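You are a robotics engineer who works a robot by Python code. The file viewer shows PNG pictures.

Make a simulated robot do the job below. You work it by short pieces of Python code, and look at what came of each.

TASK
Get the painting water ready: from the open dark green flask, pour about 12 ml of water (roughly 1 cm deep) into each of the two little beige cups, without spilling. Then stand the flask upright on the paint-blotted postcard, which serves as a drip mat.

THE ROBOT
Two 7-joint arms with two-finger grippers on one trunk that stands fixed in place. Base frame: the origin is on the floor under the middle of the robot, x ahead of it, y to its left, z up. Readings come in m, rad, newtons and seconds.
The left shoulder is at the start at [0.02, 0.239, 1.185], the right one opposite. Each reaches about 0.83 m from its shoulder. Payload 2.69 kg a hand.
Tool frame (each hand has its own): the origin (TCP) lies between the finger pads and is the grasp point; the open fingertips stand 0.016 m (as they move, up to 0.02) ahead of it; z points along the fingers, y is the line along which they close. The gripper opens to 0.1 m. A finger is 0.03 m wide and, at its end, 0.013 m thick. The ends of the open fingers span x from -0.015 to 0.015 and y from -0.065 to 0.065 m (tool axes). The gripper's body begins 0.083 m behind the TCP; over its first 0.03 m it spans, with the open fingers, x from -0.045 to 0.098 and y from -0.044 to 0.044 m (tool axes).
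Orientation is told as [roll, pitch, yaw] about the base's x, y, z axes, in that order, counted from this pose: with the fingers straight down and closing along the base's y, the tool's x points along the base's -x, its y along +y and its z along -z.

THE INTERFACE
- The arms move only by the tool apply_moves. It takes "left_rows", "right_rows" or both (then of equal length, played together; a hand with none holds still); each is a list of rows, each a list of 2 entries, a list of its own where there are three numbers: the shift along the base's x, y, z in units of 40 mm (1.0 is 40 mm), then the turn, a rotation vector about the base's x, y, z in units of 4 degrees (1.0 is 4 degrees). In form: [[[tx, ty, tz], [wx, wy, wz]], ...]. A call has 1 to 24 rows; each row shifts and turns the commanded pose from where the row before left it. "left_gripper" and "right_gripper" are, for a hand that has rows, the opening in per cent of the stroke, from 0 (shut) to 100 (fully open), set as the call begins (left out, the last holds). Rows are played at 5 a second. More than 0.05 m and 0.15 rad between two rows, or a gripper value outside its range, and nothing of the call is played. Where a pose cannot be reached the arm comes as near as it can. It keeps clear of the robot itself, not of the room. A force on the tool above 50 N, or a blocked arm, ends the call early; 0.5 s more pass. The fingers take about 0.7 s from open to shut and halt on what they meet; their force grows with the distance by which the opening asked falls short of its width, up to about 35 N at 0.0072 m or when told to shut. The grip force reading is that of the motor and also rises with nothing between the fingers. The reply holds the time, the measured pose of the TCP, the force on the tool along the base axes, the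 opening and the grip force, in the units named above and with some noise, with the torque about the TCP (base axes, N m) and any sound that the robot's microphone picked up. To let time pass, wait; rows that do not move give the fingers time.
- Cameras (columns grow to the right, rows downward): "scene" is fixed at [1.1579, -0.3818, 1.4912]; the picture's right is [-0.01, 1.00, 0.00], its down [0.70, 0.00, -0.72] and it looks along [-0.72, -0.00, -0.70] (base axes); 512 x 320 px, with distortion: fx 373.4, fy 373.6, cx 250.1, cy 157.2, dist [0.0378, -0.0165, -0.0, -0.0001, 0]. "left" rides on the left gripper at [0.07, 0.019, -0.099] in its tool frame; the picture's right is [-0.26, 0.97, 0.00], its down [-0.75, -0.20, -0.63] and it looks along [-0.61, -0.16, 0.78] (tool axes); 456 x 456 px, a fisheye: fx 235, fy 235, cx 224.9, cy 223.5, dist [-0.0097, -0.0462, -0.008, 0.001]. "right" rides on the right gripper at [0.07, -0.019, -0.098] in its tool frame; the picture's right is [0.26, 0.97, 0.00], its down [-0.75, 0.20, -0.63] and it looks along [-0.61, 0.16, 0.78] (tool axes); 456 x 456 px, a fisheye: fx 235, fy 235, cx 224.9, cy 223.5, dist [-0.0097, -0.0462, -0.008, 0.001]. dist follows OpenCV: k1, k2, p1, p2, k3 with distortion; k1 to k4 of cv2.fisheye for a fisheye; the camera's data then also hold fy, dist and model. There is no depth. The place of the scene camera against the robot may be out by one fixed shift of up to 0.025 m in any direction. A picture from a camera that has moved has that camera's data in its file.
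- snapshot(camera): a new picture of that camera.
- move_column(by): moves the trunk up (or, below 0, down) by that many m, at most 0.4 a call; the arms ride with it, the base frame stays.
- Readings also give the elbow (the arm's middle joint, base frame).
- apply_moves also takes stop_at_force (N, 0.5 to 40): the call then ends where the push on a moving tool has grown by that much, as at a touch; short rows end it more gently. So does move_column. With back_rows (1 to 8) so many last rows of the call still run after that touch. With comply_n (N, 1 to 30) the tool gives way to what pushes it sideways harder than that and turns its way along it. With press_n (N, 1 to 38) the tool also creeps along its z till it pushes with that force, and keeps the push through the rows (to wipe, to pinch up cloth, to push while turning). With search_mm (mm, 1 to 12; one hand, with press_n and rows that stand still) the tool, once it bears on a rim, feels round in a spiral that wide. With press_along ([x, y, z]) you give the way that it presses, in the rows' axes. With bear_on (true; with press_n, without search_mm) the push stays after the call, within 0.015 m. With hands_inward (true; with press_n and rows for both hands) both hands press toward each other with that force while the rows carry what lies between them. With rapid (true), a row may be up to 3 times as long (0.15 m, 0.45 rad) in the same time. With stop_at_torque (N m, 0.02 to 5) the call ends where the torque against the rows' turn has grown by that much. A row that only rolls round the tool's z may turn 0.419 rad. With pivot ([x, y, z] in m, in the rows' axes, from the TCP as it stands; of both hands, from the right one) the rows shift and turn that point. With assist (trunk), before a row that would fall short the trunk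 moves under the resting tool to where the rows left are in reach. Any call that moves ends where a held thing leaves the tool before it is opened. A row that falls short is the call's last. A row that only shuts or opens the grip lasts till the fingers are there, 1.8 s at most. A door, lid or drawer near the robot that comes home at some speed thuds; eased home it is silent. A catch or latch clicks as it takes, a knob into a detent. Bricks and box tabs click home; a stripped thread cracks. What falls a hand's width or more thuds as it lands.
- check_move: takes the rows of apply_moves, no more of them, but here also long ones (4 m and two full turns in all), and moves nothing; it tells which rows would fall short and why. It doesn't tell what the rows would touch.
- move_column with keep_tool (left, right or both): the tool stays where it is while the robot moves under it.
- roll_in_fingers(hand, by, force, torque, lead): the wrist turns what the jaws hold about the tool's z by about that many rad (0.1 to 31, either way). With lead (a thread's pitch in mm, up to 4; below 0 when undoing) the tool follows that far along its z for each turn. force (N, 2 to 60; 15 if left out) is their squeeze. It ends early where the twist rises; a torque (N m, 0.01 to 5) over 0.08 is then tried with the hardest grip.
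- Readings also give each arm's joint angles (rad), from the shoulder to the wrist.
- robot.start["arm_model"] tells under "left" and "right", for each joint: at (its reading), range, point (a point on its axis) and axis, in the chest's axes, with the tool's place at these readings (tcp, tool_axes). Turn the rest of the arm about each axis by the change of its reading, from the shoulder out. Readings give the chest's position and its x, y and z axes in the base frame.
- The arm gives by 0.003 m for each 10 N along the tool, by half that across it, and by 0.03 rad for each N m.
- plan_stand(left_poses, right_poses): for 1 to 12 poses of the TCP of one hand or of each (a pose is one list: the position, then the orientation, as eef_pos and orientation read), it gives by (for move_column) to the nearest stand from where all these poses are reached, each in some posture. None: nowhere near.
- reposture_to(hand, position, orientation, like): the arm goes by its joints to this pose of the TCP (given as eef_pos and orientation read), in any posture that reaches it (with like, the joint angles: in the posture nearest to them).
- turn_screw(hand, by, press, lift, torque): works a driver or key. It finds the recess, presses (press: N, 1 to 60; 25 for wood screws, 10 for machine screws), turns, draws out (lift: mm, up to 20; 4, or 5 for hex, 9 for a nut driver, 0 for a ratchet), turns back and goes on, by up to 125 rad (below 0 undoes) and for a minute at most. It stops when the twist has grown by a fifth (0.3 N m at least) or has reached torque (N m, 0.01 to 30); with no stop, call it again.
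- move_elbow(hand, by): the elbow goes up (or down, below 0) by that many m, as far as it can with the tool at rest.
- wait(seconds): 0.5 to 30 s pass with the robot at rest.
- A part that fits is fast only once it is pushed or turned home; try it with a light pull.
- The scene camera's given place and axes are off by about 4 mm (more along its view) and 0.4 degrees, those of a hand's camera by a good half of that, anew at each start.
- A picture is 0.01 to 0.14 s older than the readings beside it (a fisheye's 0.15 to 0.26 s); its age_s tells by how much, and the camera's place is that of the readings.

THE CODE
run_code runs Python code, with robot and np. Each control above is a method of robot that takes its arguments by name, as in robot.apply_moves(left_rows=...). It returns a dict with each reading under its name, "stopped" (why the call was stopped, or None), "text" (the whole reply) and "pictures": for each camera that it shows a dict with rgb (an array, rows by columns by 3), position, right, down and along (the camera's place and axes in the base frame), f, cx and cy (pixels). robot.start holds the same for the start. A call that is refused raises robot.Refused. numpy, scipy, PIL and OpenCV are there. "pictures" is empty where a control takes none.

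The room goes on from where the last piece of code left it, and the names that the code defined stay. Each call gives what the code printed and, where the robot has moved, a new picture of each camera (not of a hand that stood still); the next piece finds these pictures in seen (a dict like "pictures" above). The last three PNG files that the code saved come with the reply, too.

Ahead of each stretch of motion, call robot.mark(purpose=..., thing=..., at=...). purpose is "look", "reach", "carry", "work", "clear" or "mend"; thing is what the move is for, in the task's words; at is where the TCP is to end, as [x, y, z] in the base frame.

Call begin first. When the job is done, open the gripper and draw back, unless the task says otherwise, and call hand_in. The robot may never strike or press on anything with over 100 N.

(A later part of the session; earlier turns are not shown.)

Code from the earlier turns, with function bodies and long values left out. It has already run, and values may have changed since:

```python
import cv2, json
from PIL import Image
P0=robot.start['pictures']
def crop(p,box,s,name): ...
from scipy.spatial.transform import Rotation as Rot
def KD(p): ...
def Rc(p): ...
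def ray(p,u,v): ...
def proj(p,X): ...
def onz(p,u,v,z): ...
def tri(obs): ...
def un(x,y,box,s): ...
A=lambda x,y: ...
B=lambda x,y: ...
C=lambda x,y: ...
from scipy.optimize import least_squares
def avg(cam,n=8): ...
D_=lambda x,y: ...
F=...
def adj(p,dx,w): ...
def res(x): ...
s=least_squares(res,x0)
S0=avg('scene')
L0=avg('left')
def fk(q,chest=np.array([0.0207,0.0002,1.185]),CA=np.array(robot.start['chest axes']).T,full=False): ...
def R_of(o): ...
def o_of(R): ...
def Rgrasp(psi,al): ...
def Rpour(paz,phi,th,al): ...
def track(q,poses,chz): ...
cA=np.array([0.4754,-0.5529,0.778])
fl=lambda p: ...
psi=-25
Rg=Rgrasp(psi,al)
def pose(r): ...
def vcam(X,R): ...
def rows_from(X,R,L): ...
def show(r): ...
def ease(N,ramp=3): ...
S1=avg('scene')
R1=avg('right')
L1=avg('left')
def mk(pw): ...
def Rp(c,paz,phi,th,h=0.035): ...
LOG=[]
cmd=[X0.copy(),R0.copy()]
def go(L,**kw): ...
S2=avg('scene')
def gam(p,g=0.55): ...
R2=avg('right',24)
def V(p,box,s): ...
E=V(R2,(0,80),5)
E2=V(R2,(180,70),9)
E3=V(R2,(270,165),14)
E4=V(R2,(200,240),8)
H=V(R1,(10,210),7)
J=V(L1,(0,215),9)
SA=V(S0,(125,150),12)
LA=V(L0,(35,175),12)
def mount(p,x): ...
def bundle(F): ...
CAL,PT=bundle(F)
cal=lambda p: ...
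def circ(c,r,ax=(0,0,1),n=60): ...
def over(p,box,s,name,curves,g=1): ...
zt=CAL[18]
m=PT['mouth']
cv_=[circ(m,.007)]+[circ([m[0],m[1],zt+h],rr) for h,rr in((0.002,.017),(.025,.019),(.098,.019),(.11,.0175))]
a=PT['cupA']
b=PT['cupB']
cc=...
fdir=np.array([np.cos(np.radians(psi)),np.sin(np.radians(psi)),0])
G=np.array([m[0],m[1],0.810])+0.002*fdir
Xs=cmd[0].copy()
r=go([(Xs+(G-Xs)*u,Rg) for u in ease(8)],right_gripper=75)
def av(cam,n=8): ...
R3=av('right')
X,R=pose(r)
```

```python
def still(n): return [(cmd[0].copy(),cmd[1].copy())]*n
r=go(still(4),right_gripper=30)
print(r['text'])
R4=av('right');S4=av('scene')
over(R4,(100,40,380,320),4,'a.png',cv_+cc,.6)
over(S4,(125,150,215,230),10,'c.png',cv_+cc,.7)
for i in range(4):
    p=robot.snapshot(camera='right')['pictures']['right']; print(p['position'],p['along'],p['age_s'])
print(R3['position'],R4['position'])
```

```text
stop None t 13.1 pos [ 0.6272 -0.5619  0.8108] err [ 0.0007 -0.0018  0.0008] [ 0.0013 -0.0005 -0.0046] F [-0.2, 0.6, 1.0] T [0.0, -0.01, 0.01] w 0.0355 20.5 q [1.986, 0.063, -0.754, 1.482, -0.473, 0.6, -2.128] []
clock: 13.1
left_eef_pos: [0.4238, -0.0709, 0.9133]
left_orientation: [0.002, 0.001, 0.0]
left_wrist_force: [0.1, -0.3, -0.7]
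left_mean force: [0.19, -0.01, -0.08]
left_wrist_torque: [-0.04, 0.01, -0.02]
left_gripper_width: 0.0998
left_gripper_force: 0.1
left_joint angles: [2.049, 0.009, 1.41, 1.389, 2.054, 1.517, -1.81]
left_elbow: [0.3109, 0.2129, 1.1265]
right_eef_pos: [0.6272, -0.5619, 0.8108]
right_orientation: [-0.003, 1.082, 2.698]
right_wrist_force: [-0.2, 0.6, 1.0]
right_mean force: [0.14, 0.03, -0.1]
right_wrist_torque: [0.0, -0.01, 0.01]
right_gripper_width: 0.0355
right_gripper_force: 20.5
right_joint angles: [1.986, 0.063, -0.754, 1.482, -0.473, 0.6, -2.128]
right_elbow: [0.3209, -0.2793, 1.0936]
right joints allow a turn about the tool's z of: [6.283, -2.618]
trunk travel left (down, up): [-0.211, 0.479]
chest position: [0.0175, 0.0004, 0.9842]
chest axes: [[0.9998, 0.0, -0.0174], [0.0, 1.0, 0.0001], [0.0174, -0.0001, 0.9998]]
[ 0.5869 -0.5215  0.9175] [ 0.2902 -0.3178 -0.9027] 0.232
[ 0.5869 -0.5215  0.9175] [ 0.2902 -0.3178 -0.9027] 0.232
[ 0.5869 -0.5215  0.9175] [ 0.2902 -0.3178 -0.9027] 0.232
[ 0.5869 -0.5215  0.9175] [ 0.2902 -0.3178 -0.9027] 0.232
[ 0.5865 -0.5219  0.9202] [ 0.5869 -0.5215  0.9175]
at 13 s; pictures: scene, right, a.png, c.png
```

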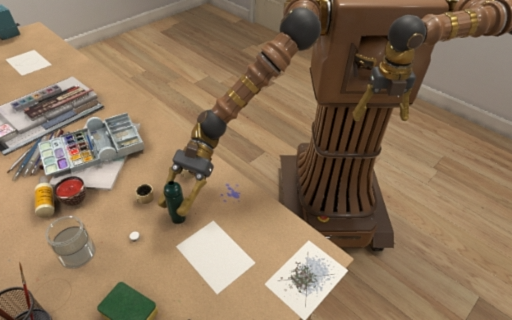

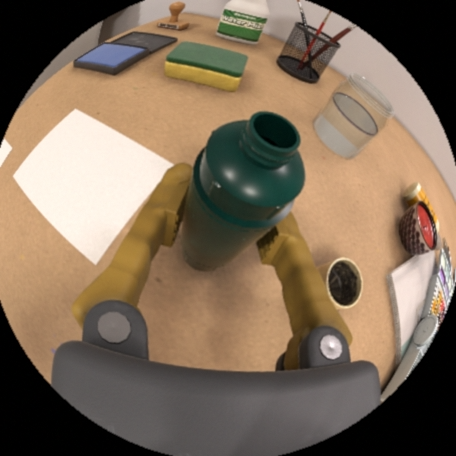

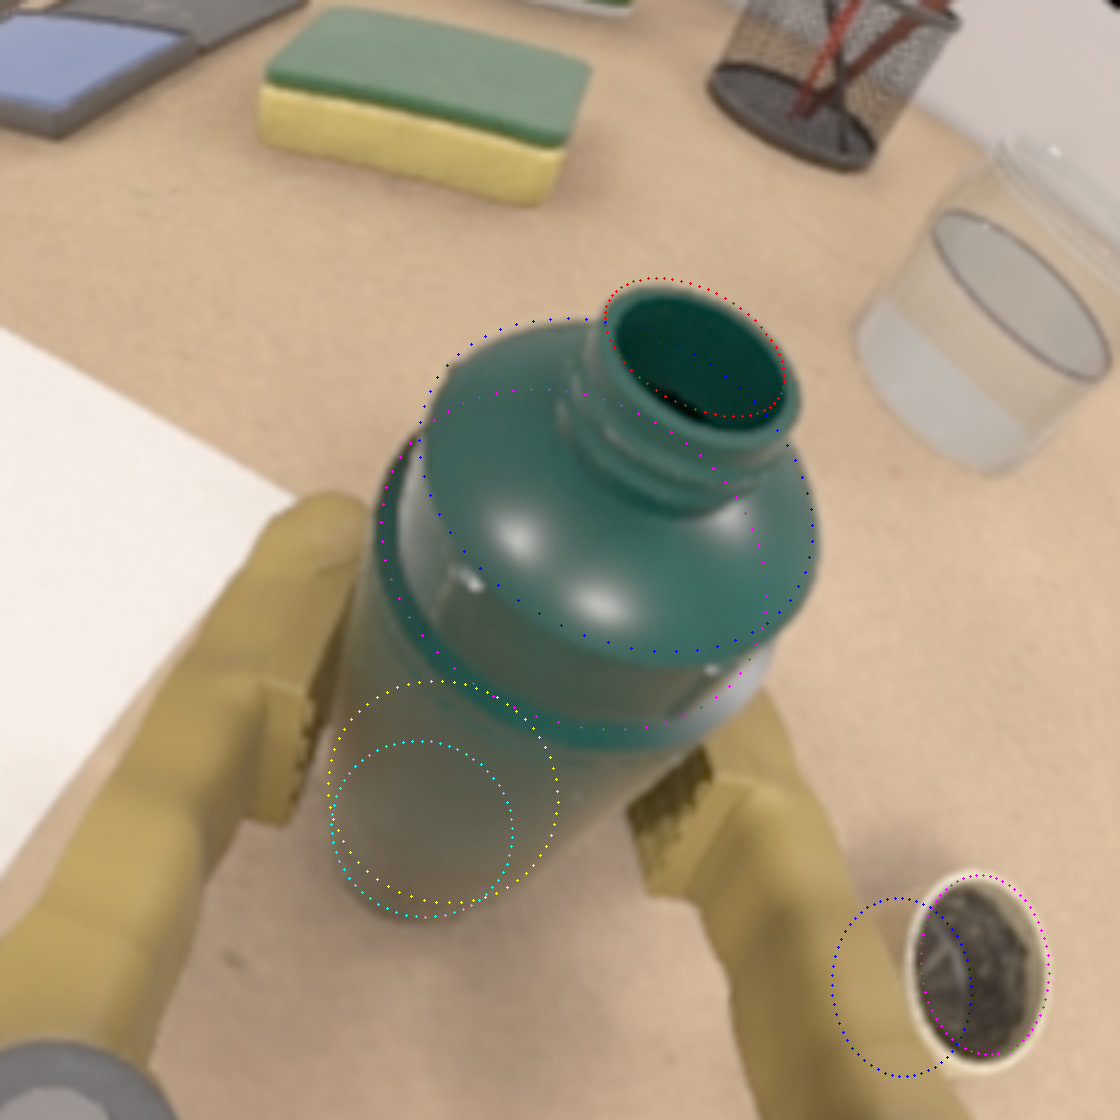

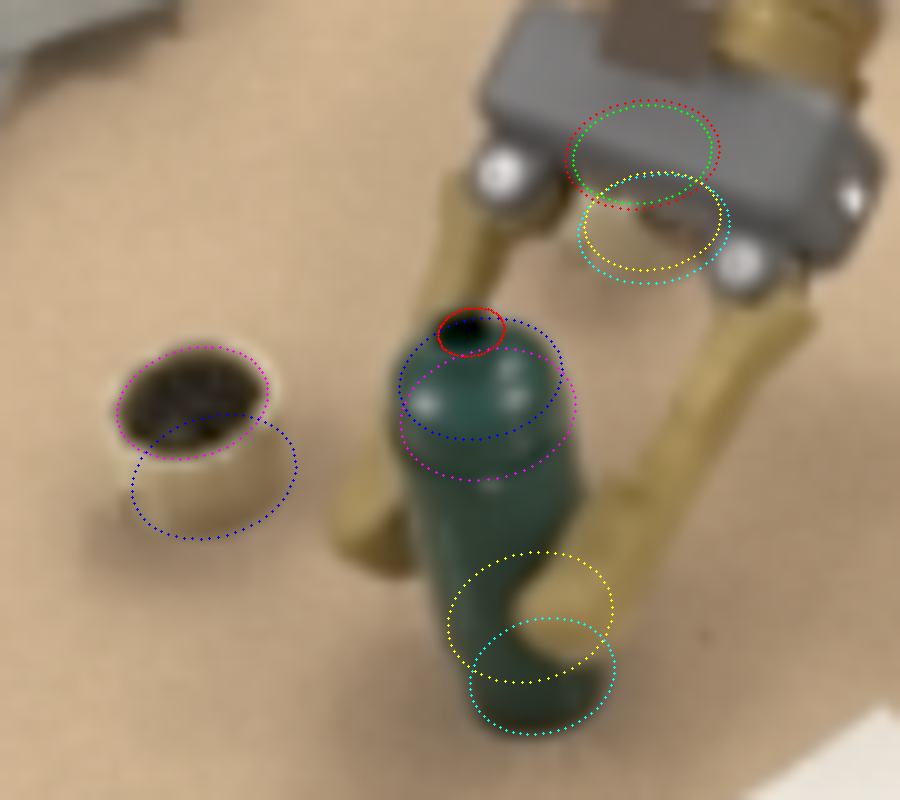

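```python
from scipy.ndimage import map_coordinates, gaussian_filter1d
def edges(p,c,r,ax,w=4,sign=1,n=48,chan=None):
    g=p['rgbf'].mean(2) if chan is None else p['rgbf']@np.array(chan)
    U=proj(cal(p),circ(c,r,ax,n)); T=np.roll(U,-1,0)-np.roll(U,1,0); N=np.c_[T[:,1],-T[:,0]]; N/=np.linalg.norm(N,axis=1)[:,None]
    N*=np.sign(np.sum(N*(U-U.mean(0)),1))[:,None]; t=np.arange(-w,w+.01,.1); out=[];st=[]
    for u,nn in zip(U,N):
        v=map_coordinates(g,[u[1]+t*nn[1],u[0]+t*nn[0]],order=3); d=sign*np.gradient(gaussian_filter1d(v,3)); k=np.argmax(d); out.append(u+t[k]*nn); st.append(d[k]*10)
    return np.array(out),np.array(st)
def circres(p,U,c,r,ax):
    q=cal(p); ax=np.array(ax,float); D=np.array([ray(q,*u) for u in U]); X=q['position']+D*(((c-q['position'])@ax)/(D@ax))[:,None]
    return np.linalg.norm(X-c,axis=1)-r
zz=np.array([0,0,1.])
# nominal camera in the tool frame
CT=dict(P0['right']); CT['position']=np.array([.07,-.019,-.098]); Ms=[pose(rr)[1].T@Rc(pp) for rr,pp in((robot.start,P0['right']),(LOG[0],R2),(LOG[1],R3),(LOG[2],R4))]
print([pose(rr)[1].T@(pp['position']-pose(rr)[0]) for rr,pp in((robot.start,P0['right']),(LOG[0],LOG[0]['pictures']['right']),(LOG[1],LOG[1]['pictures']['right']),(LOG[2],LOG[2]['pictures']['right']),(LOG[2],R4))])
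CT['right'],CT['down'],CT['along']=Rot.from_matrix(Ms).mean().as_matrix().T
def at(p,X,R):
    q=dict(p); q['position']=X+R@CT['position']; q['right'],q['down'],q['along']=(R@Rc(CT)).T; return q
Xg=(pose(LOG[1])[0]+pose(LOG[2])[0])/2; Rgm=pose(LOG[2])[1]
R3a=at(R3,Xg,Rgm);R4a=at(R4,Xg,Rgm); print(R3a['position'],R2['position'],at(R2,*pose(LOG[0]))['position'])
e2,_=edges(R2,m,.0064,zz,2)
c3=onz(cal(R3a),*un(668,343,(100,40),4),m[2]); e3,_=edges(R3a,c3,.0066,zz,2.5)
c4=onz(cal(R4a),*un(700,362,(100,40),4),m[2]); e4,_=edges(R4a,c4,.0066,zz,2.5)
for p_,e_,c_ in((R2,e2,m),(R3a,e3,c3),(R4a,e4,c4)):
    s=least_squares(lambda x:circres(p_,e_,np.array([x[0],x[1],m[2]]),x[2],zz)*1e4,[c_[0],c_[1],.0065],loss='soft_l1'); print(s.x,np.std(s.fun))
mouth_w=np.array([s.x[0],s.x[1],m[2]]); base_w=np.array([m[0],m[1],zt])
mouth_t=Rgm.T@(mouth_w-Xg); base_t=Rgm.T@(base_w-Xg); a_t=(mouth_t-base_t)/np.linalg.norm(mouth_t-base_t); print(mouth_t,base_t,a_t)
r_t=np.array([0,1.,0]); r_t-=a_t*(a_t@r_t); r_t/=np.linalg.norm(r_t); f_t=np.cross(a_t,r_t)
prof=[(0,.016),(.003,.0175),(.024,.0175),(.025,.0197),(.098,.0197),(.099,.0178),(.110,.0178),(.116,.0085),(.125,.0078)]
hs=np.r_[np.arange(0,.1251,.001)]
FL=np.vstack([circ(base_t+a_t*h,np.interp(h,*np.array(prof).T),a_t,36) for h in hs])
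FG=np.array([[x,s_*y,z] for s_ in(1,-1) for x,y,z in[(0,.028,.021),(.013,.030,.012),(-.013,.030,.012),(.012,.036,-.005),(-.012,.036,-.005),(.012,.04,-.06),(-.012,.04,-.06)]])
BD=np.array([[x,y,z] for x in(-.045,0,.045,.098) for y in(-.044,0,.044) for z in(-.083,-.113,-.15)])
def pourR(paz,phi,th):
    p=np.array([np.cos(np.radians(paz)),np.sin(np.radians(paz)),0]); n=np.cross(zz,p)
    p_t=np.cos(np.radians(phi))*f_t+np.sin(np.radians(phi))*r_t
    R=np.array([p,n,zz]).T@np.array([p_t,np.cross(a_t,p_t),a_t])
    return Rot.from_rotvec(n*np.radians(th)).as_matrix()@R,p,mouth_t+.007*p_t
def pourpose(c,paz,phi,th,h,back=.004):
    R,p,lip=pourR(paz,phi,th); return c-back*p+zz*h-R@lip,R
def clear(X,R):
    W=np.vstack([FL,FG,BD])@R.T+X; out=[W[:,2].min()-zt]
    for c in(PT['cupA'],PT['cupB']):
        dr=np.maximum(np.linalg.norm(W[:,:2]-c[:2],axis=1)-.021,0); dz=np.maximum(W[:,2]-c[2],0); out.append(np.hypot(dr,dz).min())
    return np.array(out)
def hmin(c,paz,phi,th,mg=.006):
    for h in np.arange(.006,.2,.001):
        if clear(*pourpose(c,paz,phi,th,h)).min()>=mg: return h
cA,cB=PT['cupA'],PT['cupB']
for phi in (50,65): print(phi,[(th,round(float(hmin(cA,-110,phi,th)),3)) for th in(30,40,50,60,65,70,75,80,85,90,95,100)])
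for nm,phi in(('a.png',50),('b.png',30)):
    X,R=pourpose(cA,-110,phi,82,.026)
    over(at(R4,X,R),(150,20,400,270),4,nm,[circ(cA,.018),circ(cA-zz*.026,.018),circ(cA-zz*.014,.018),[X+R@pourR(-110,phi,82)[2]-zz*k*.002 for k in range(26)]],.6)
sc=cal(S0)
for n_,(u,v),z_ in(('box near corner low',(430,457),.755),('box far corner top',(383,341),.78),('box round',(283,352),.81),('box round2',(320,442),.79),('bowl',(212,567),.785)): print(n_,onz(sc,*un(u,v,(0,0),3),z_))
```

```text
Traceback (most recent call last):
  File "code13", line 16, in <module>
    print([pose(rr)[1].T@(pp['position']-pose(rr)[0]) for rr,pp in((robot.start,P0['right']),(LOG[0],LOG[0]['pictures']['right']),(LOG[1],LOG[1]['pictures']['right']),(LOG[2],LOG[2]['pictures']['right']),(LOG[2],R4))])
                                                                                                     ~~~~~~~~~~~~~~~~~~^^^^^^^^^
KeyError: 'right'
at 13 s; pictures: none, as the robot has not moved
```

```python
print([pose(rr)[1].T@(pp['position']-pose(rr)[0]) for rr,pp in((robot.start,P0['right']),(LOG[0],R2),(LOG[1],R3),(LOG[2],R4))])
CT['right'],CT['down'],CT['along']=Rot.from_matrix(Ms).mean().as_matrix().T
def at(p,X,R):
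    q=dict(p); q['position']=X+R@CT['position']; q['right'],q['down'],q['along']=(R@Rc(CT)).T; return q
Xg=(pose(LOG[1])[0]+pose(LOG[2])[0])/2; Rgm=pose(LOG[2])[1]
R3a=at(R3,Xg,Rgm);R4a=at(R4,Xg,Rgm); print(R3a['position'],R2['position'],at(R2,*pose(LOG[0]))['position'])
e2,_=edges(R2,m,.0064,zz,2)
c3=onz(cal(R3a),*un(668,343,(100,40),4),m[2]); e3,_=edges(R3a,c3,.0066,zz,2.5)
c4=onz(cal(R4a),*un(700,362,(100,40),4),m[2]); e4,_=edges(R4a,c4,.0066,zz,2.5)
for p_,e_,c_ in((R2,e2,m),(R3a,e3,c3),(R4a,e4,c4)):
    s=least_squares(lambda x:circres(p_,e_,np.array([x[0],x[1],m[2]]),x[2],zz)*1e4,[c_[0],c_[1],.0065],loss='soft_l1'); print(s.x,np.std(s.fun))
mouth_w=np.array([s.x[0],s.x[1],m[2]]); base_w=np.array([m[0],m[1],zt])
mouth_t=Rgm.T@(mouth_w-Xg); base_t=Rgm.T@(base_w-Xg); a_t=(mouth_t-base_t)/np.linalg.norm(mouth_t-base_t); print(mouth_t,base_t,a_t)
r_t=np.array([0,1.,0]); r_t-=a_t*(a_t@r_t); r_t/=np.linalg.norm(r_t); f_t=np.cross(a_t,r_t)
prof=[(0,.016),(.003,.0175),(.024,.0175),(.025,.0197),(.098,.0197),(.099,.0178),(.110,.0178),(.116,.0085),(.125,.0078)]
hs=np.r_[np.arange(0,.1251,.001)]
FL=np.vstack([circ(base_t+a_t*h,np.interp(h,*np.array(prof).T),a_t,36) for h in hs])
FG=np.array([[x,s_*y,z] for s_ in(1,-1) for x,y,z in[(0,.028,.021),(.013,.030,.012),(-.013,.030,.012),(.012,.036,-.005),(-.012,.036,-.005),(.012,.04,-.06),(-.012,.04,-.06)]])
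BD=np.array([[x,y,z] for x in(-.045,0,.045,.098) for y in(-.044,0,.044) for z in(-.083,-.113,-.15)])
def pourR(paz,phi,th):
    p=np.array([np.cos(np.radians(paz)),np.sin(np.radians(paz)),0]); n=np.cross(zz,p)
    p_t=np.cos(np.radians(phi))*f_t+np.sin(np.radians(phi))*r_t
    R=np.array([p,n,zz]).T@np.array([p_t,np.cross(a_t,p_t),a_t])
    return Rot.from_rotvec(n*np.radians(th)).as_matrix()@R,p,mouth_t+.007*p_t
def pourpose(c,paz,phi,th,h,back=.004):
    R,p,lip=pourR(paz,phi,th); return c-back*p+zz*h-R@lip,R
def clear(X,R):
    W=np.vstack([FL,FG,BD])@R.T+X; out=[W[:,2].min()-zt]
    for c in(PT['cupA'],PT['cupB']):
        dr=np.maximum(np.linalg.norm(W[:,:2]-c[:2],axis=1)-.021,0); dz=np.maximum(W[:,2]-c[2],0); out.append(np.hypot(dr,dz).min())
    return np.array(out)
def hmin(c,paz,phi,th,mg=.006):
    for h in np.arange(.006,.2,.001):
        if clear(*pourpose(c,paz,phi,th,h)).min()>=mg: return h
cA,cB=PT['cupA'],PT['cupB']
for phi in (50,65): print(phi,[(th,round(float(hmin(cA,-110,phi,th)),3)) for th in(30,40,50,60,65,70,75,80,85,90,95,100)])
for nm,phi in(('a.png',50),('b.png',30)):
    X,R=pourpose(cA,-110,phi,82,.026)
    over(at(R4,X,R),(150,20,400,270),4,nm,[circ(cA,.018),circ(cA-zz*.026,.018),circ(cA-zz*.014,.018),[X+R@pourR(-110,phi,82)[2]-zz*k*.002 for k in range(26)]],.6)
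sc=cal(S0)
for n_,(u,v),z_ in(('box near corner low',(430,457),.755),('box far corner top',(383,341),.78),('box round',(283,352),.81),('box round2',(320,442),.79),('bowl',(212,567),.785)): print(n_,onz(sc,*un(u,v,(0,0),3),z_))
```

```text
[array([ 0.0704, -0.0195, -0.0988]), array([ 0.0715, -0.0176, -0.0968]), array([ 0.0717, -0.0184, -0.0977]), array([ 0.069 , -0.0195, -0.0975])]
[ 0.5863 -0.5214  0.9187] [ 0.4823 -0.4746  0.9812] [ 0.4813 -0.4726  0.9805]
[ 0.6252 -0.5595  0.0067] 3.6555975571406183
[ 0.626  -0.5582  0.0068] 2.0839453342618635
[ 0.6239 -0.56    0.0069] 1.4492682677887416
[ 0.0554  0.     -0.033 ] [-0.0548 -0.0009  0.0261] [ 0.8812  0.0069 -0.4727]
50 [(30, 0.091), (40, 0.08), (50, 0.065), (60, 0.048), (65, 0.039), (70, 0.03), (75, 0.025), (80, 0.021), (85, 0.019), (90, 0.017), (95, 0.016), (100, 0.015)]
65 [(30, 0.091), (40, 0.08), (50, 0.065), (60, 0.048), (65, 0.039), (70, 0.03), (75, 0.024), (80, 0.021), (85, 0.019), (90, 0.017), (95, 0.016), (100, 0.015)]
box near corner low [ 0.4039 -0.6887  0.755 ]
box far corner top [ 0.2618 -0.7595  0.78  ]
box round [ 0.3185 -0.8337  0.81  ]
box round2 [ 0.4218 -0.7763  0.79  ]
bowl [ 0.5649 -0.8247  0.785 ]
at 13 s; pictures: a.png, b.png
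```

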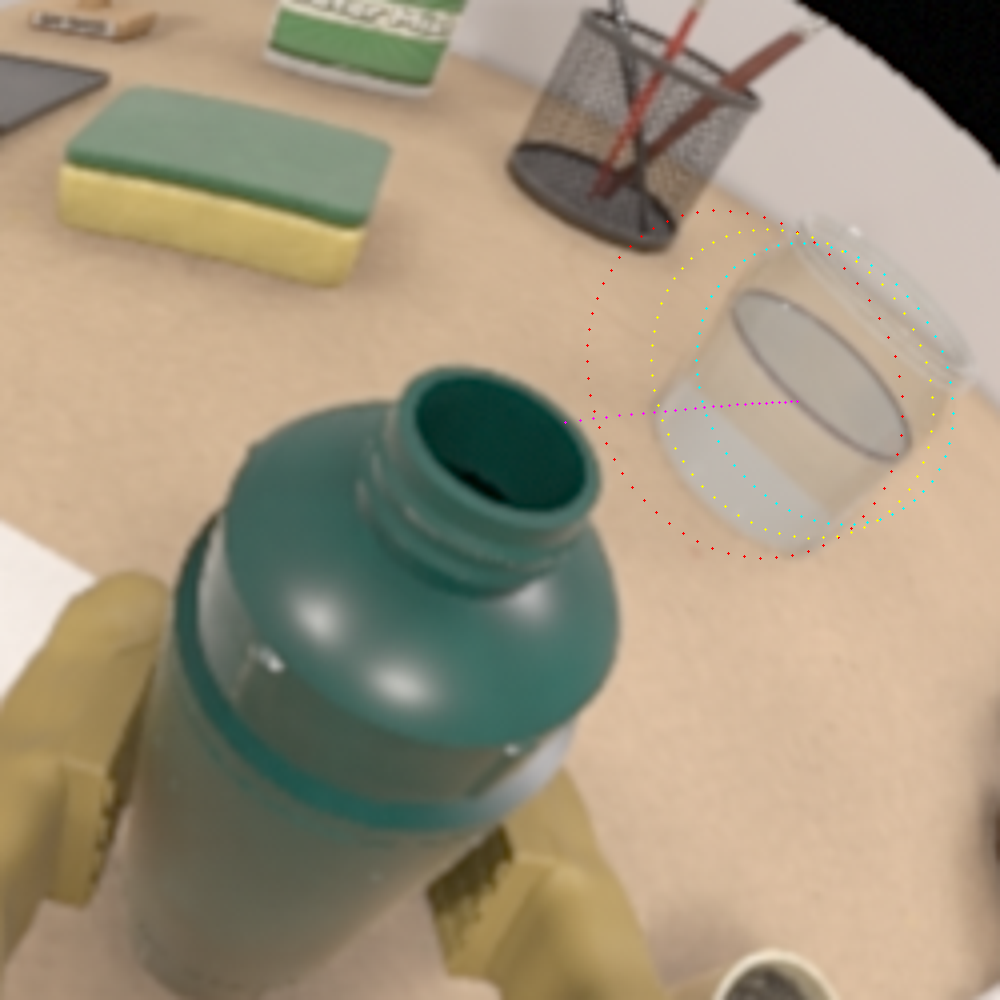

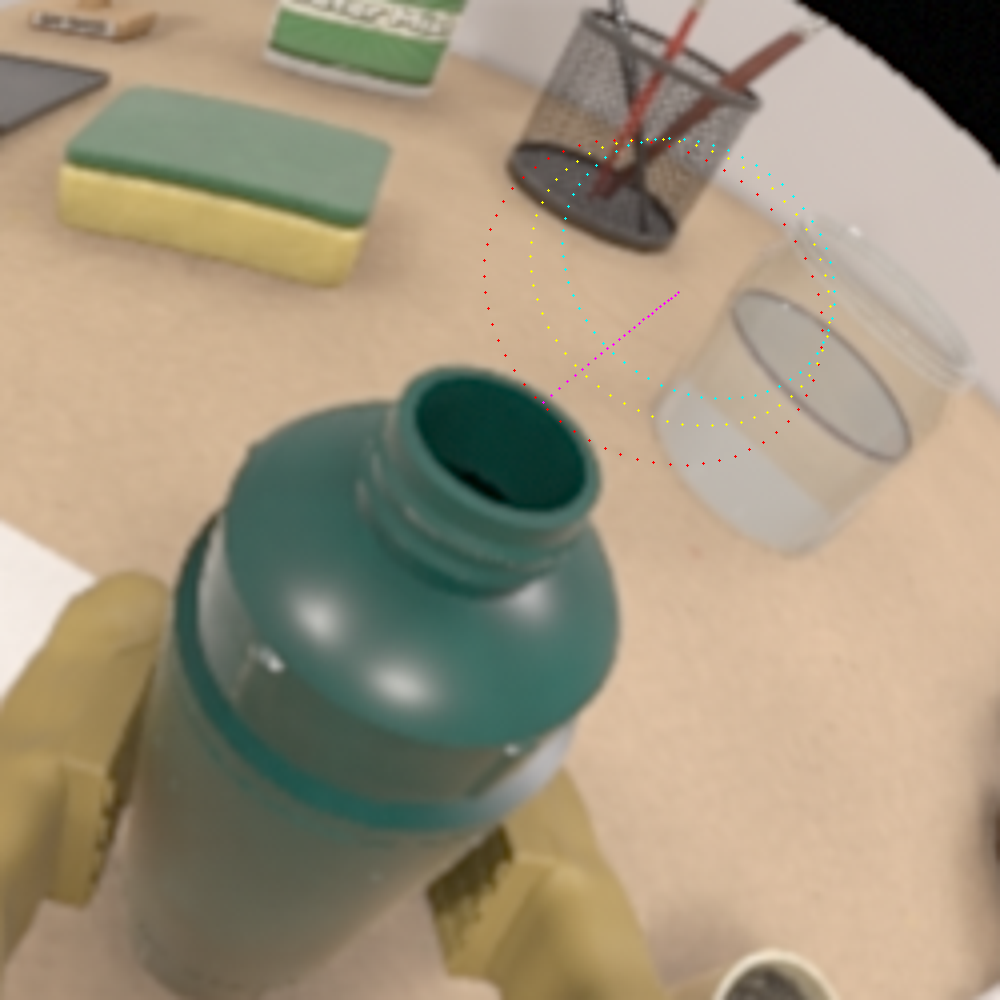

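```python
PAZ=-112;PHI=55
ths=np.array([20,30,40,50,55,60,65,70,75,80,85,90,95,100,110]); hh=np.array([hmin(cA,PAZ,PHI,t,.007) for t in ths]); print(hh)
hof=lambda t:float(np.interp(t,ths,hh))
sm=lambda u:(lambda v:v*v*(3-2*v))(np.clip(u,0,1))
# carry the steady offset between asked and measured pose into the book-keeping
cmd[0]=Xg.copy(); cmd[1]=Rgm.copy()
Xe,Re=pourpose(cA,PAZ,PHI,50,hof(50)+.003); Xs,Rs=cmd[0].copy(),cmd[1].copy()
rv=Rot.from_matrix(Re@Rs.T).as_rotvec(); L=[]
N=18
for k in range(1,N+1):
    u=k/N; w=sm((u-.12)/.8); x=Xs+(Xe-Xs)*w; x[2]=Xs[2]+.04*sm(u/.3)+(Xe[2]-Xs[2]-.04)*sm((u-.5)/.5)
    L.append((x,Rot.from_rotvec(rv*sm((u-.15)/.85)).as_matrix()@Rs))
for x,R in L: print(x,clear(x,R),round(np.degrees(np.arccos((R@a_t)[2])),1),(x+R@mouth_t-cA))
t=robot.check_move(right_rows=rows_from(Xs,Rs,L+[pourpose(cA,PAZ,PHI,t,hof(t)) for t in(70,90,100)]))['text'];print(t)
if 'every row' in t and min(clear(x,R).min() for x,R in L[1:])>.005:
    robot.mark(purpose='carry',thing='dark green flask, to the first little beige cup',at=fl(Xe))
    r=go(L+[L[-1]]*2); print(r['right_mean force'])
    R5=av('right',16);S5=av('scene')
    X,R=pose(r)
    over(at(R5,X,R),(200,40,400,240),5,'a.png',[circ(cA,.018),circ(cA-zz*.026,.018),circ(X+R@mouth_t,.0069,R@a_t),[X+R@pourR(PAZ,PHI,82)[2]-zz*k*.002 for k in range(48)]],.6)
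```

```text
[0.103 0.092 0.081 0.066 0.058 0.049 0.04  0.031 0.026 0.022 0.02  0.018 0.017 0.016 0.014]
[ 0.6267 -0.5613  0.8145] [0.0035 0.0437 0.0585] 0.5 [ 0.1473 -0.01    0.1001]
[ 0.6267 -0.5613  0.8233] [0.0123 0.051  0.0631] 0.5 [ 0.1473 -0.01    0.1089]
[ 0.6255 -0.5607  0.8342] [0.0232 0.06   0.0699] 0.6 [ 0.1461 -0.0095  0.1198]
[ 0.6211 -0.5585  0.8442] [0.033  0.0675 0.0723] 1.4 [ 0.1415 -0.0083  0.1298]
[ 0.6139 -0.5549  0.8503] [0.0386 0.0713 0.0747] 3.5 [ 0.1341 -0.007   0.1358]
[ 0.6045 -0.5503  0.8509] [0.0388 0.0707 0.0782] 6.4 [ 0.1242 -0.0055  0.1362]
[ 0.5933 -0.5448  0.8509] [0.0384 0.0705 0.0799] 10.1 [ 0.1124 -0.0039  0.1358]
[ 0.581  -0.5387  0.8509] [0.0383 0.071  0.083 ] 14.3 [ 0.0991 -0.0023  0.1349]
[ 0.568  -0.5322  0.8509] [0.0386 0.0643 0.086 ] 18.9 [ 0.0849 -0.0006  0.1335]
[ 0.5548 -0.5257  0.8495] [0.038  0.0589 0.091 ] 23.7 [0.0701 0.0012 0.1303]
[ 0.5419 -0.5193  0.8458] [0.0355 0.0504 0.0973] 28.6 [0.0555 0.003  0.1243]
[ 0.5299 -0.5133  0.8404] [0.0316 0.0409 0.1044] 33.3 [0.0415 0.0048 0.1163]
[ 0.5192 -0.508   0.8339] [0.0271 0.0337 0.1109] 37.8 [0.0288 0.0065 0.1072]
[ 0.5103 -0.5037  0.8272] [0.0223 0.0269 0.1176] 41.8 [0.0181 0.0079 0.0977]
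[ 0.5039 -0.5005  0.8208] [0.0178 0.0221 0.1222] 45.1 [0.0099 0.0088 0.0888]
[ 0.5003 -0.4987  0.8153] [0.0139 0.0173 0.1217] 47.7 [0.005  0.0089 0.0813]
[ 0.4997 -0.4984  0.8116] [0.0113 0.0139 0.1201] 49.4 [0.0035 0.0082 0.0762]
[ 0.4997 -0.4984  0.8102] [0.0103 0.0128 0.1193] 50.0 [0.0032 0.0079 0.0744]
every row is in reach
stop None t 17.2 pos [ 0.4989 -0.4971  0.8097] err [-0.0008  0.0013 -0.0005] [-0.0031  0.0001  0.0035] F [-0.1, 0.4, 0.3] T [0.0, 0.0, 0.02] w 0.0355 20.3 q [2.508, 0.304, -0.499, 2.004, -0.571, 0.431, -1.681] []
[0.25, -0.16, -0.82]
at 17 s; pictures: scene, right, a.png
```

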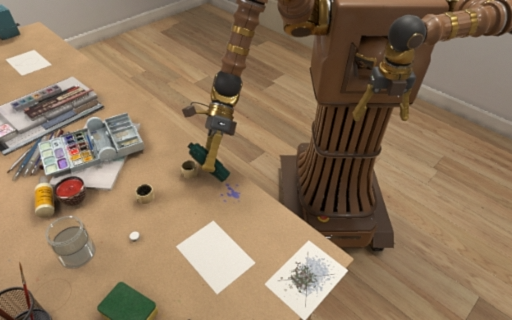

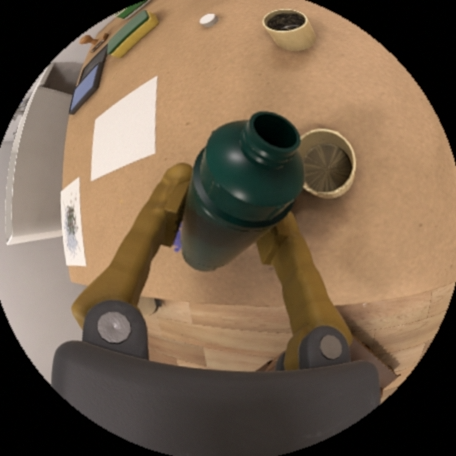

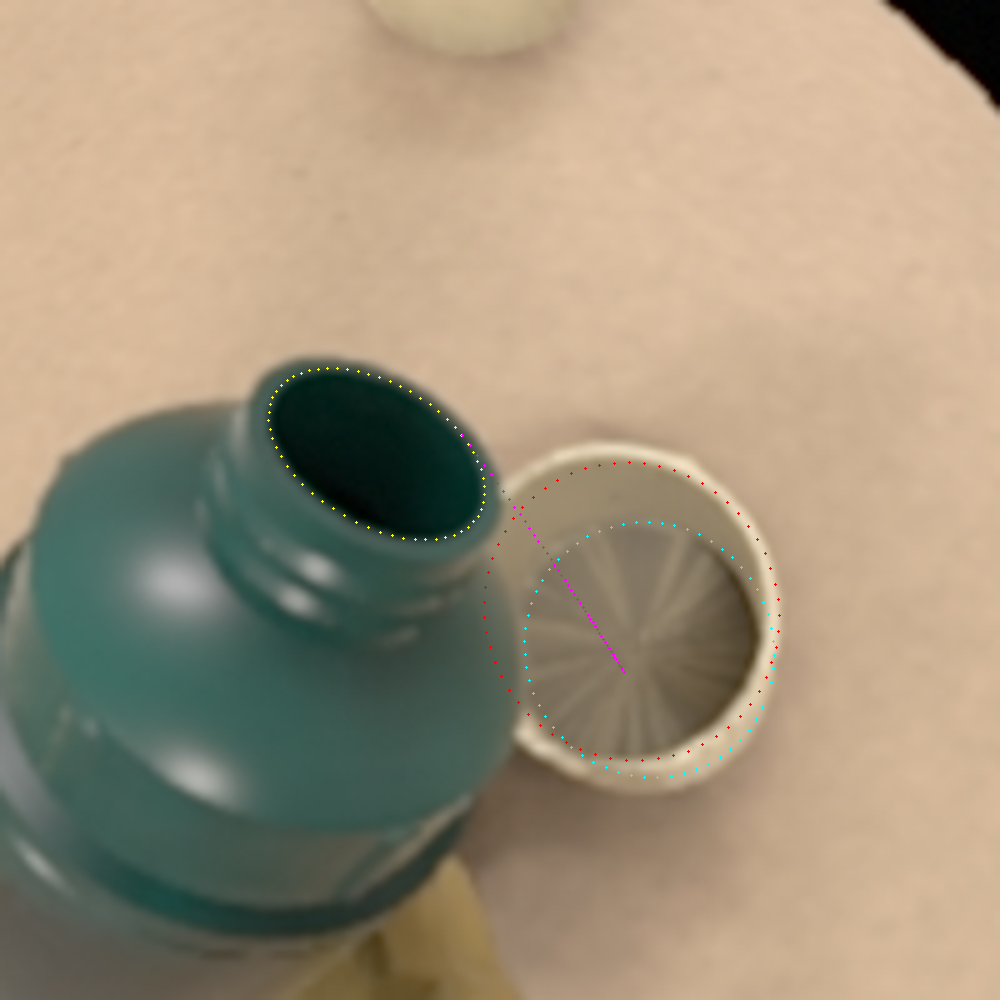

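```python
def fitrim(p,c,r=.018):
    c=np.array(c)
    for w in(6,3,2):
        e,st=edges(p,c,r,zz,w,n=60)
        rg=np.array([[map_coordinates(cv2.erode(p['rgbf'][:,:,0]-p['rgbf'][:,:,1],np.ones((7,7))),[[u[1]],[u[0]]],order=1)[0]] for u in e])[:,0]
        k=(st>5)&(rg>-5)
        s=least_squares(lambda x:circres(p,e[k],np.array([x[0],x[1],c[2]]),x[2],zz)*3e3,[c[0],c[1],r],loss='cauchy'); c=np.array([s.x[0],s.x[1],c[2]]); r=s.x[2]
    return c,r,int(k.sum()),np.median(np.abs(s.fun))/3
print(fitrim(R2,cA),fitrim(at(R5,*pose(LOG[3])),cA))
w=robot.wait(seconds=8); print(w['right_mean force'],w['left_mean force'],w['right_eef_pos'],[k for k in w if 'mean' in k])
VIEWS=[]
def look(c,r=None,g=.6):
    r=r or LOG[-1]; X,R=pose(r); p=at(av('right',12),X,R); cf,rf,n,e=fitrim(p,c)
    lip=X+R@pourR(PAZ,PHI,80)[2]; pd=pourR(PAZ,PHI,80)[1]
    print('tilt %.2f'%np.degrees(np.arccos((R@a_t)[2])),'rim',cf,round(rf,4),n,round(e,2),'lip-along/side/up mm',np.round(1e3*np.array([(lip-cf)@pd,(lip-cf)@np.cross(zz,pd),lip[2]-cf[2]]),1))
    VIEWS.append((p,cf,rf))
    crop(gam(p,g),(230,60,400,210),6,'a.png')
    return p,cf,rf
def tilt(c,t0,t1,n,hold=2,**kw):
    L=[pourpose(c,PAZ,PHI,t0+(t1-t0)*u,hof(t0+(t1-t0)*u)) for u in ease(n,2)]
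    r=go(L+[L[-1]]*hold,**kw); print(r.get('right_mean force'),[l for l in r['text'].split('\n') if not l.startswith(('left','right','chest','trunk','clock'))]); return r
cAf=fitrim(at(R5,*pose(LOG[3])),cA)[0]; cAt=(cAf*2+cA)/3+np.array([.0005,-.0008,0])
robot.mark(purpose='work',thing='pour water from the flask into the first little beige cup',at=fl(pourpose(cAt,PAZ,PHI,82,hof(82))[0]))
r=tilt(cAt,50,62,6); _=look(cAf)
```

```text
(array([ 0.4765, -0.5503,  0.7788]), np.float64(0.018358790152344796), 60, np.float64(0.1065338018360288)) (array([ 0.4785, -0.5493,  0.7788]), np.float64(0.018497925927144502), 44, np.float64(0.06169979898064046))
[-0.06, 0.08, -0.64] [-0.03, -0.1, -0.04] [0.4989, -0.4971, 0.8097] ['left_mean force', 'right_mean force']
stop None t 26.9 pos [ 0.5026 -0.4914  0.7973] err [-0.0014  0.0011 -0.0011] [0.0016 0.001  0.0066] F [-0.2, 0.6, -0.6] T [-0.02, -0.01, 0.05] w 0.0355 20.2 q [2.564, 0.541, -0.422, 1.962, -0.712, 0.407, -1.627] []
[0.47, 0.0, -0.88] []
tilt 62.06 rim [ 0.4777 -0.5493  0.7788] 0.0188 53 0.08 lip-along/side/up mm [-3.8 -0.3 44.3]
at 27 s; pictures: scene, right, a.png
```

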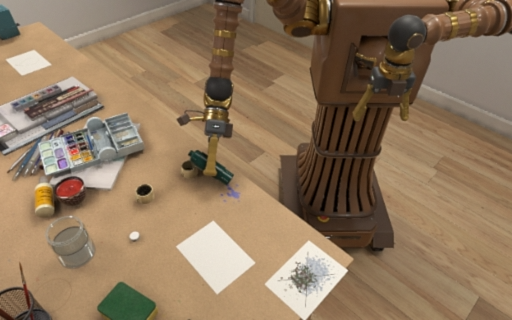

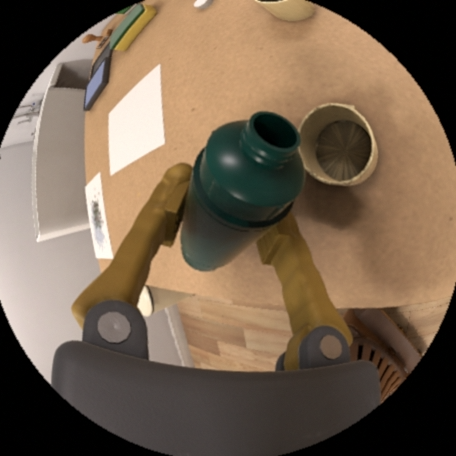

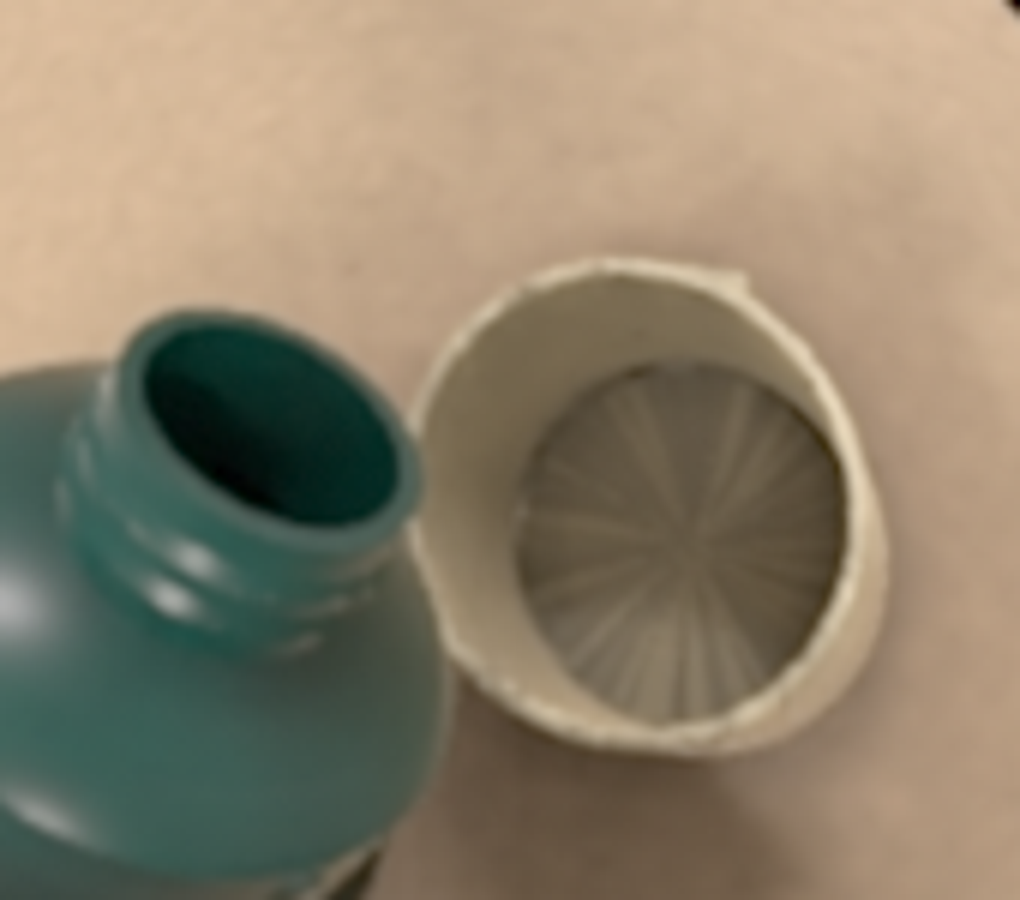

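```python
def unwrap(view,rr=None,span=100,g=.7):
    p,c,r=view; r=rr or r; q=cal(p); d=c-q['position']; a0=np.arctan2(d[1],d[0])
    az=a0+np.radians(np.linspace(span,-span,500)); dep=np.arange(-2,34,.1)*1e-3
    W=np.stack(np.broadcast_arrays(c[0]+r*np.cos(az)[None],c[1]+r*np.sin(az)[None],c[2]-dep[:,None]),-1).reshape(-1,3)
    U=proj(q,W); im=np.stack([map_coordinates(p['rgbf'][:,:,k],[U[:,1],U[:,0]],order=3).reshape(len(dep),-1) for k in range(3)],-1)
    out=np.ascontiguousarray((255*(np.clip(im,0,255)/255)**g).astype(np.uint8))
    for dd in range(0,34,5):
        y=20+dd*10; cv2.line(out,(0,y),(12,y),(255,0,0)); cv2.line(out,(247,y),(253,y),(255,0,0)); cv2.putText(out,str(dd),(14,y+4),0,.4,(255,0,0))
    return out
def unw(views,name='b.png',**k):
    ims=[unwrap(v,**k) for v in views]
    if len(ims)%2: ims.append(ims[0]*0)
    Image.fromarray(np.vstack([np.hstack(ims[i:i+2]) for i in range(0,len(ims),2)])).save(name)
r=tilt(cAt,62,69,5); v=look(cAf)
p5=at(R5,*pose(LOG[3]))
unw([(R2,*fitrim(R2,cA)[:2]),(p5,*fitrim(p5,cA)[:2])]+VIEWS[-2:])
```

```text
stop None t 28.6 pos [ 0.5049 -0.49    0.7931] err [-0.0001  0.     -0.0001] [-0.0036 -0.0016 -0.0021] F [-0.5, 0.3, -1.4] T [0.03, 0.0, 0.0] w 0.0355 20.2 q [2.602, 0.684, -0.377, 1.941, -0.77, 0.38, -1.62] []
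[0.05, 0.11, -0.67] []
tilt 68.84 rim [ 0.4788 -0.5502  0.7788] 0.0193 53 0.08 lip-along/side/up mm [-3.8 -0.7 32.9]
at 29 s; pictures: scene, right, a.png, b.png
```

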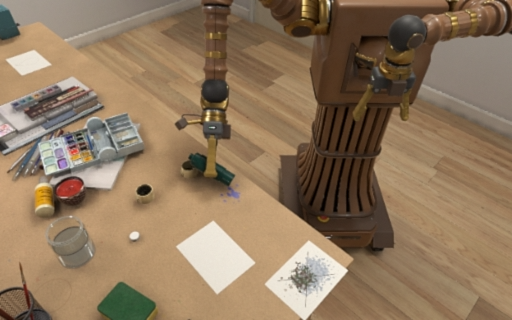

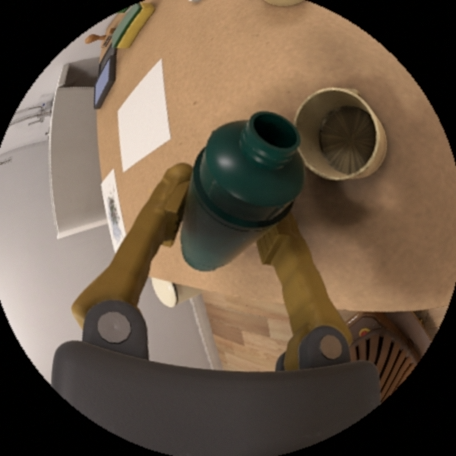

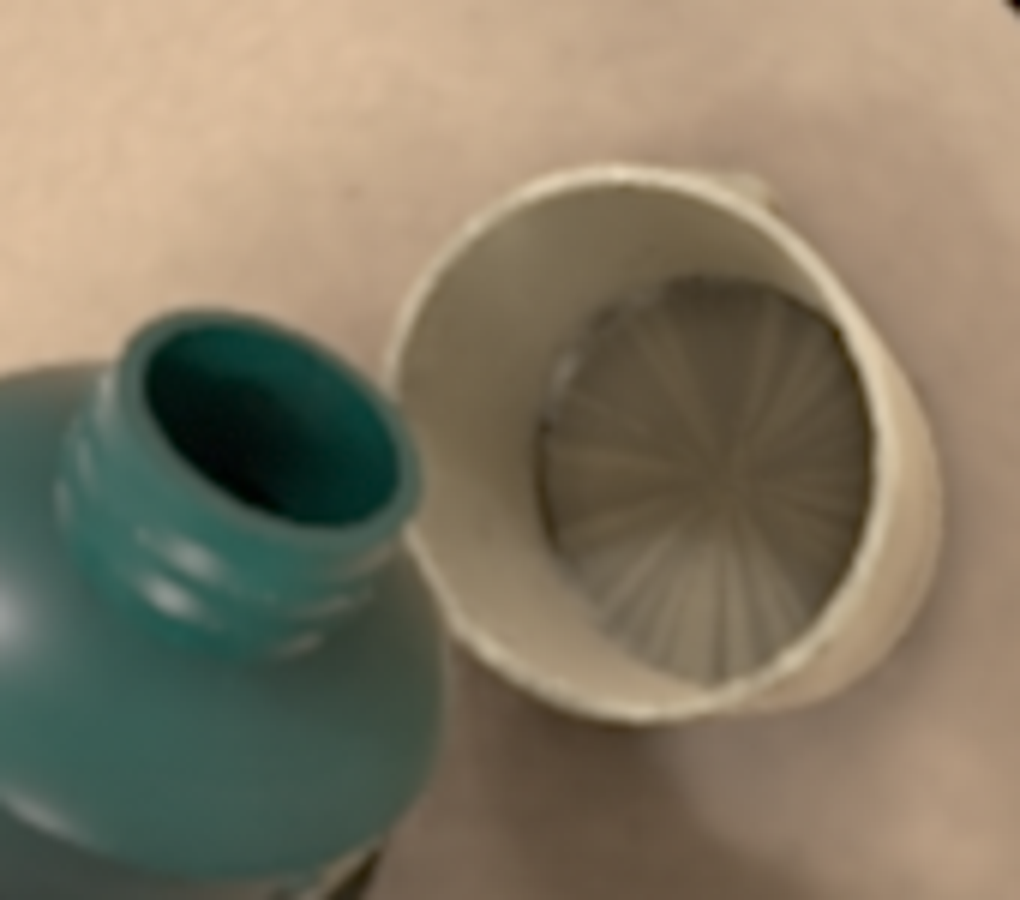

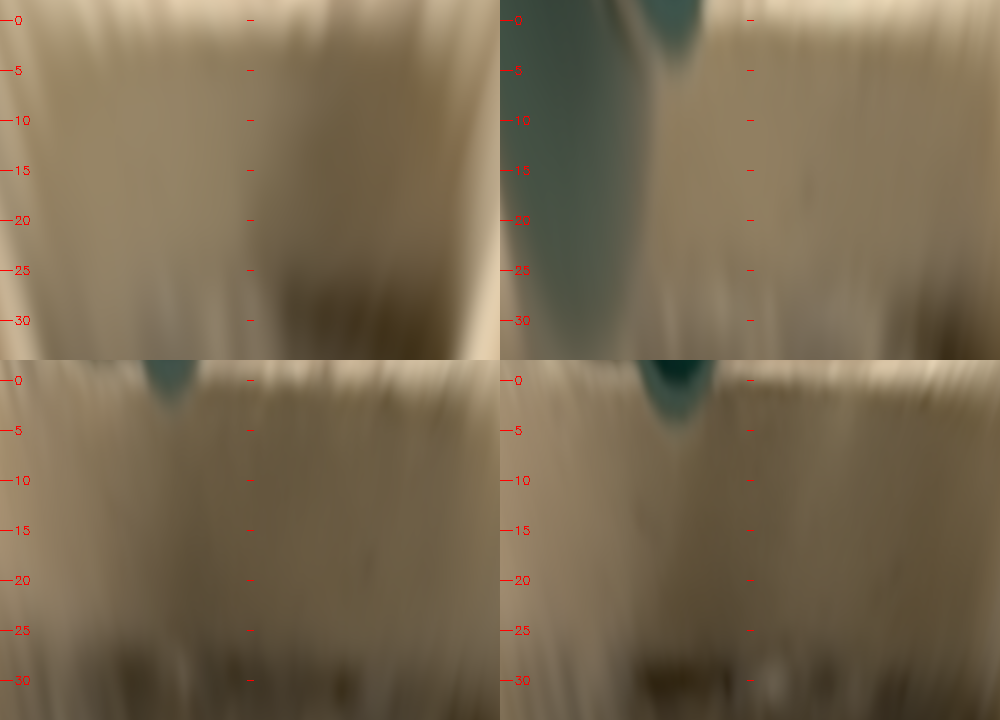

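```python
def jointrim(views):
    ES=[]
    for p,c,r in views:
        e,st=edges(p,c,r,zz,1.5,n=60); k=(st>5)&(np.abs(circres(p,e,c,r,zz))<.0004); ES.append(e[k])
    def res(x):
        out=[]
        for i,(v,e) in enumerate(zip(views,ES)):
            d=x[5+3*i:8+3*i]; dist=np.linalg.norm(v[0]['position']-x[:3])
            out+=list(circres(v[0],e,x[:3]+d,x[3]+x[4]*dist/235,zz)/.0002)+list(d/.0008)
        return np.r_[out,x[4]/.3]
    s=least_squares(res,np.r_[views[0][1],.0185,0,np.zeros(3*len(views))]); print(s.x[:5],np.sqrt(np.diag(np.linalg.inv(s.jac.T@s.jac)))[:5],'\n',s.x[5:].reshape(-1,3)); return s.x
_=jointrim([(R2,*fitrim(R2,cA)[:2]),(p5,*fitrim(p5,cA)[:2])]+VIEWS)
Lx=av('left',16);Sx=av('scene',16);X,R=pose(LOG[-1])
fc=lambda X,R:[circ(X+R@(base_t+a_t*h),rr,R@a_t,40) for h,rr in((0.002,.017),(.11,.0175),(.125,.0078))]
over(Lx,(5,215,85,285),12,'a.png',[circ(cA,.0185,n=30)]+fc(X,R),.8)
over(Sx,(165,135,245,200),12,'b.png',[circ(cA,.0185,n=30)]+fc(X,R),.8)
crop(gam(VIEWS[-1][0],.8),(240,60,456,320),4,'c.png')
```

```text
[ 0.4765 -0.5491  0.7851  0.0178 -0.03  ] [0.0005 0.0004 0.0014 0.0003 0.2483] 
 [[ 0.0002  0.0012 -0.0001]
 [ 0.0009  0.0005 -0.001 ]
 [-0.0006 -0.0001 -0.0001]
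 [-0.0004 -0.0015  0.0012]]
at 29 s; pictures: a.png, b.png, c.png
```

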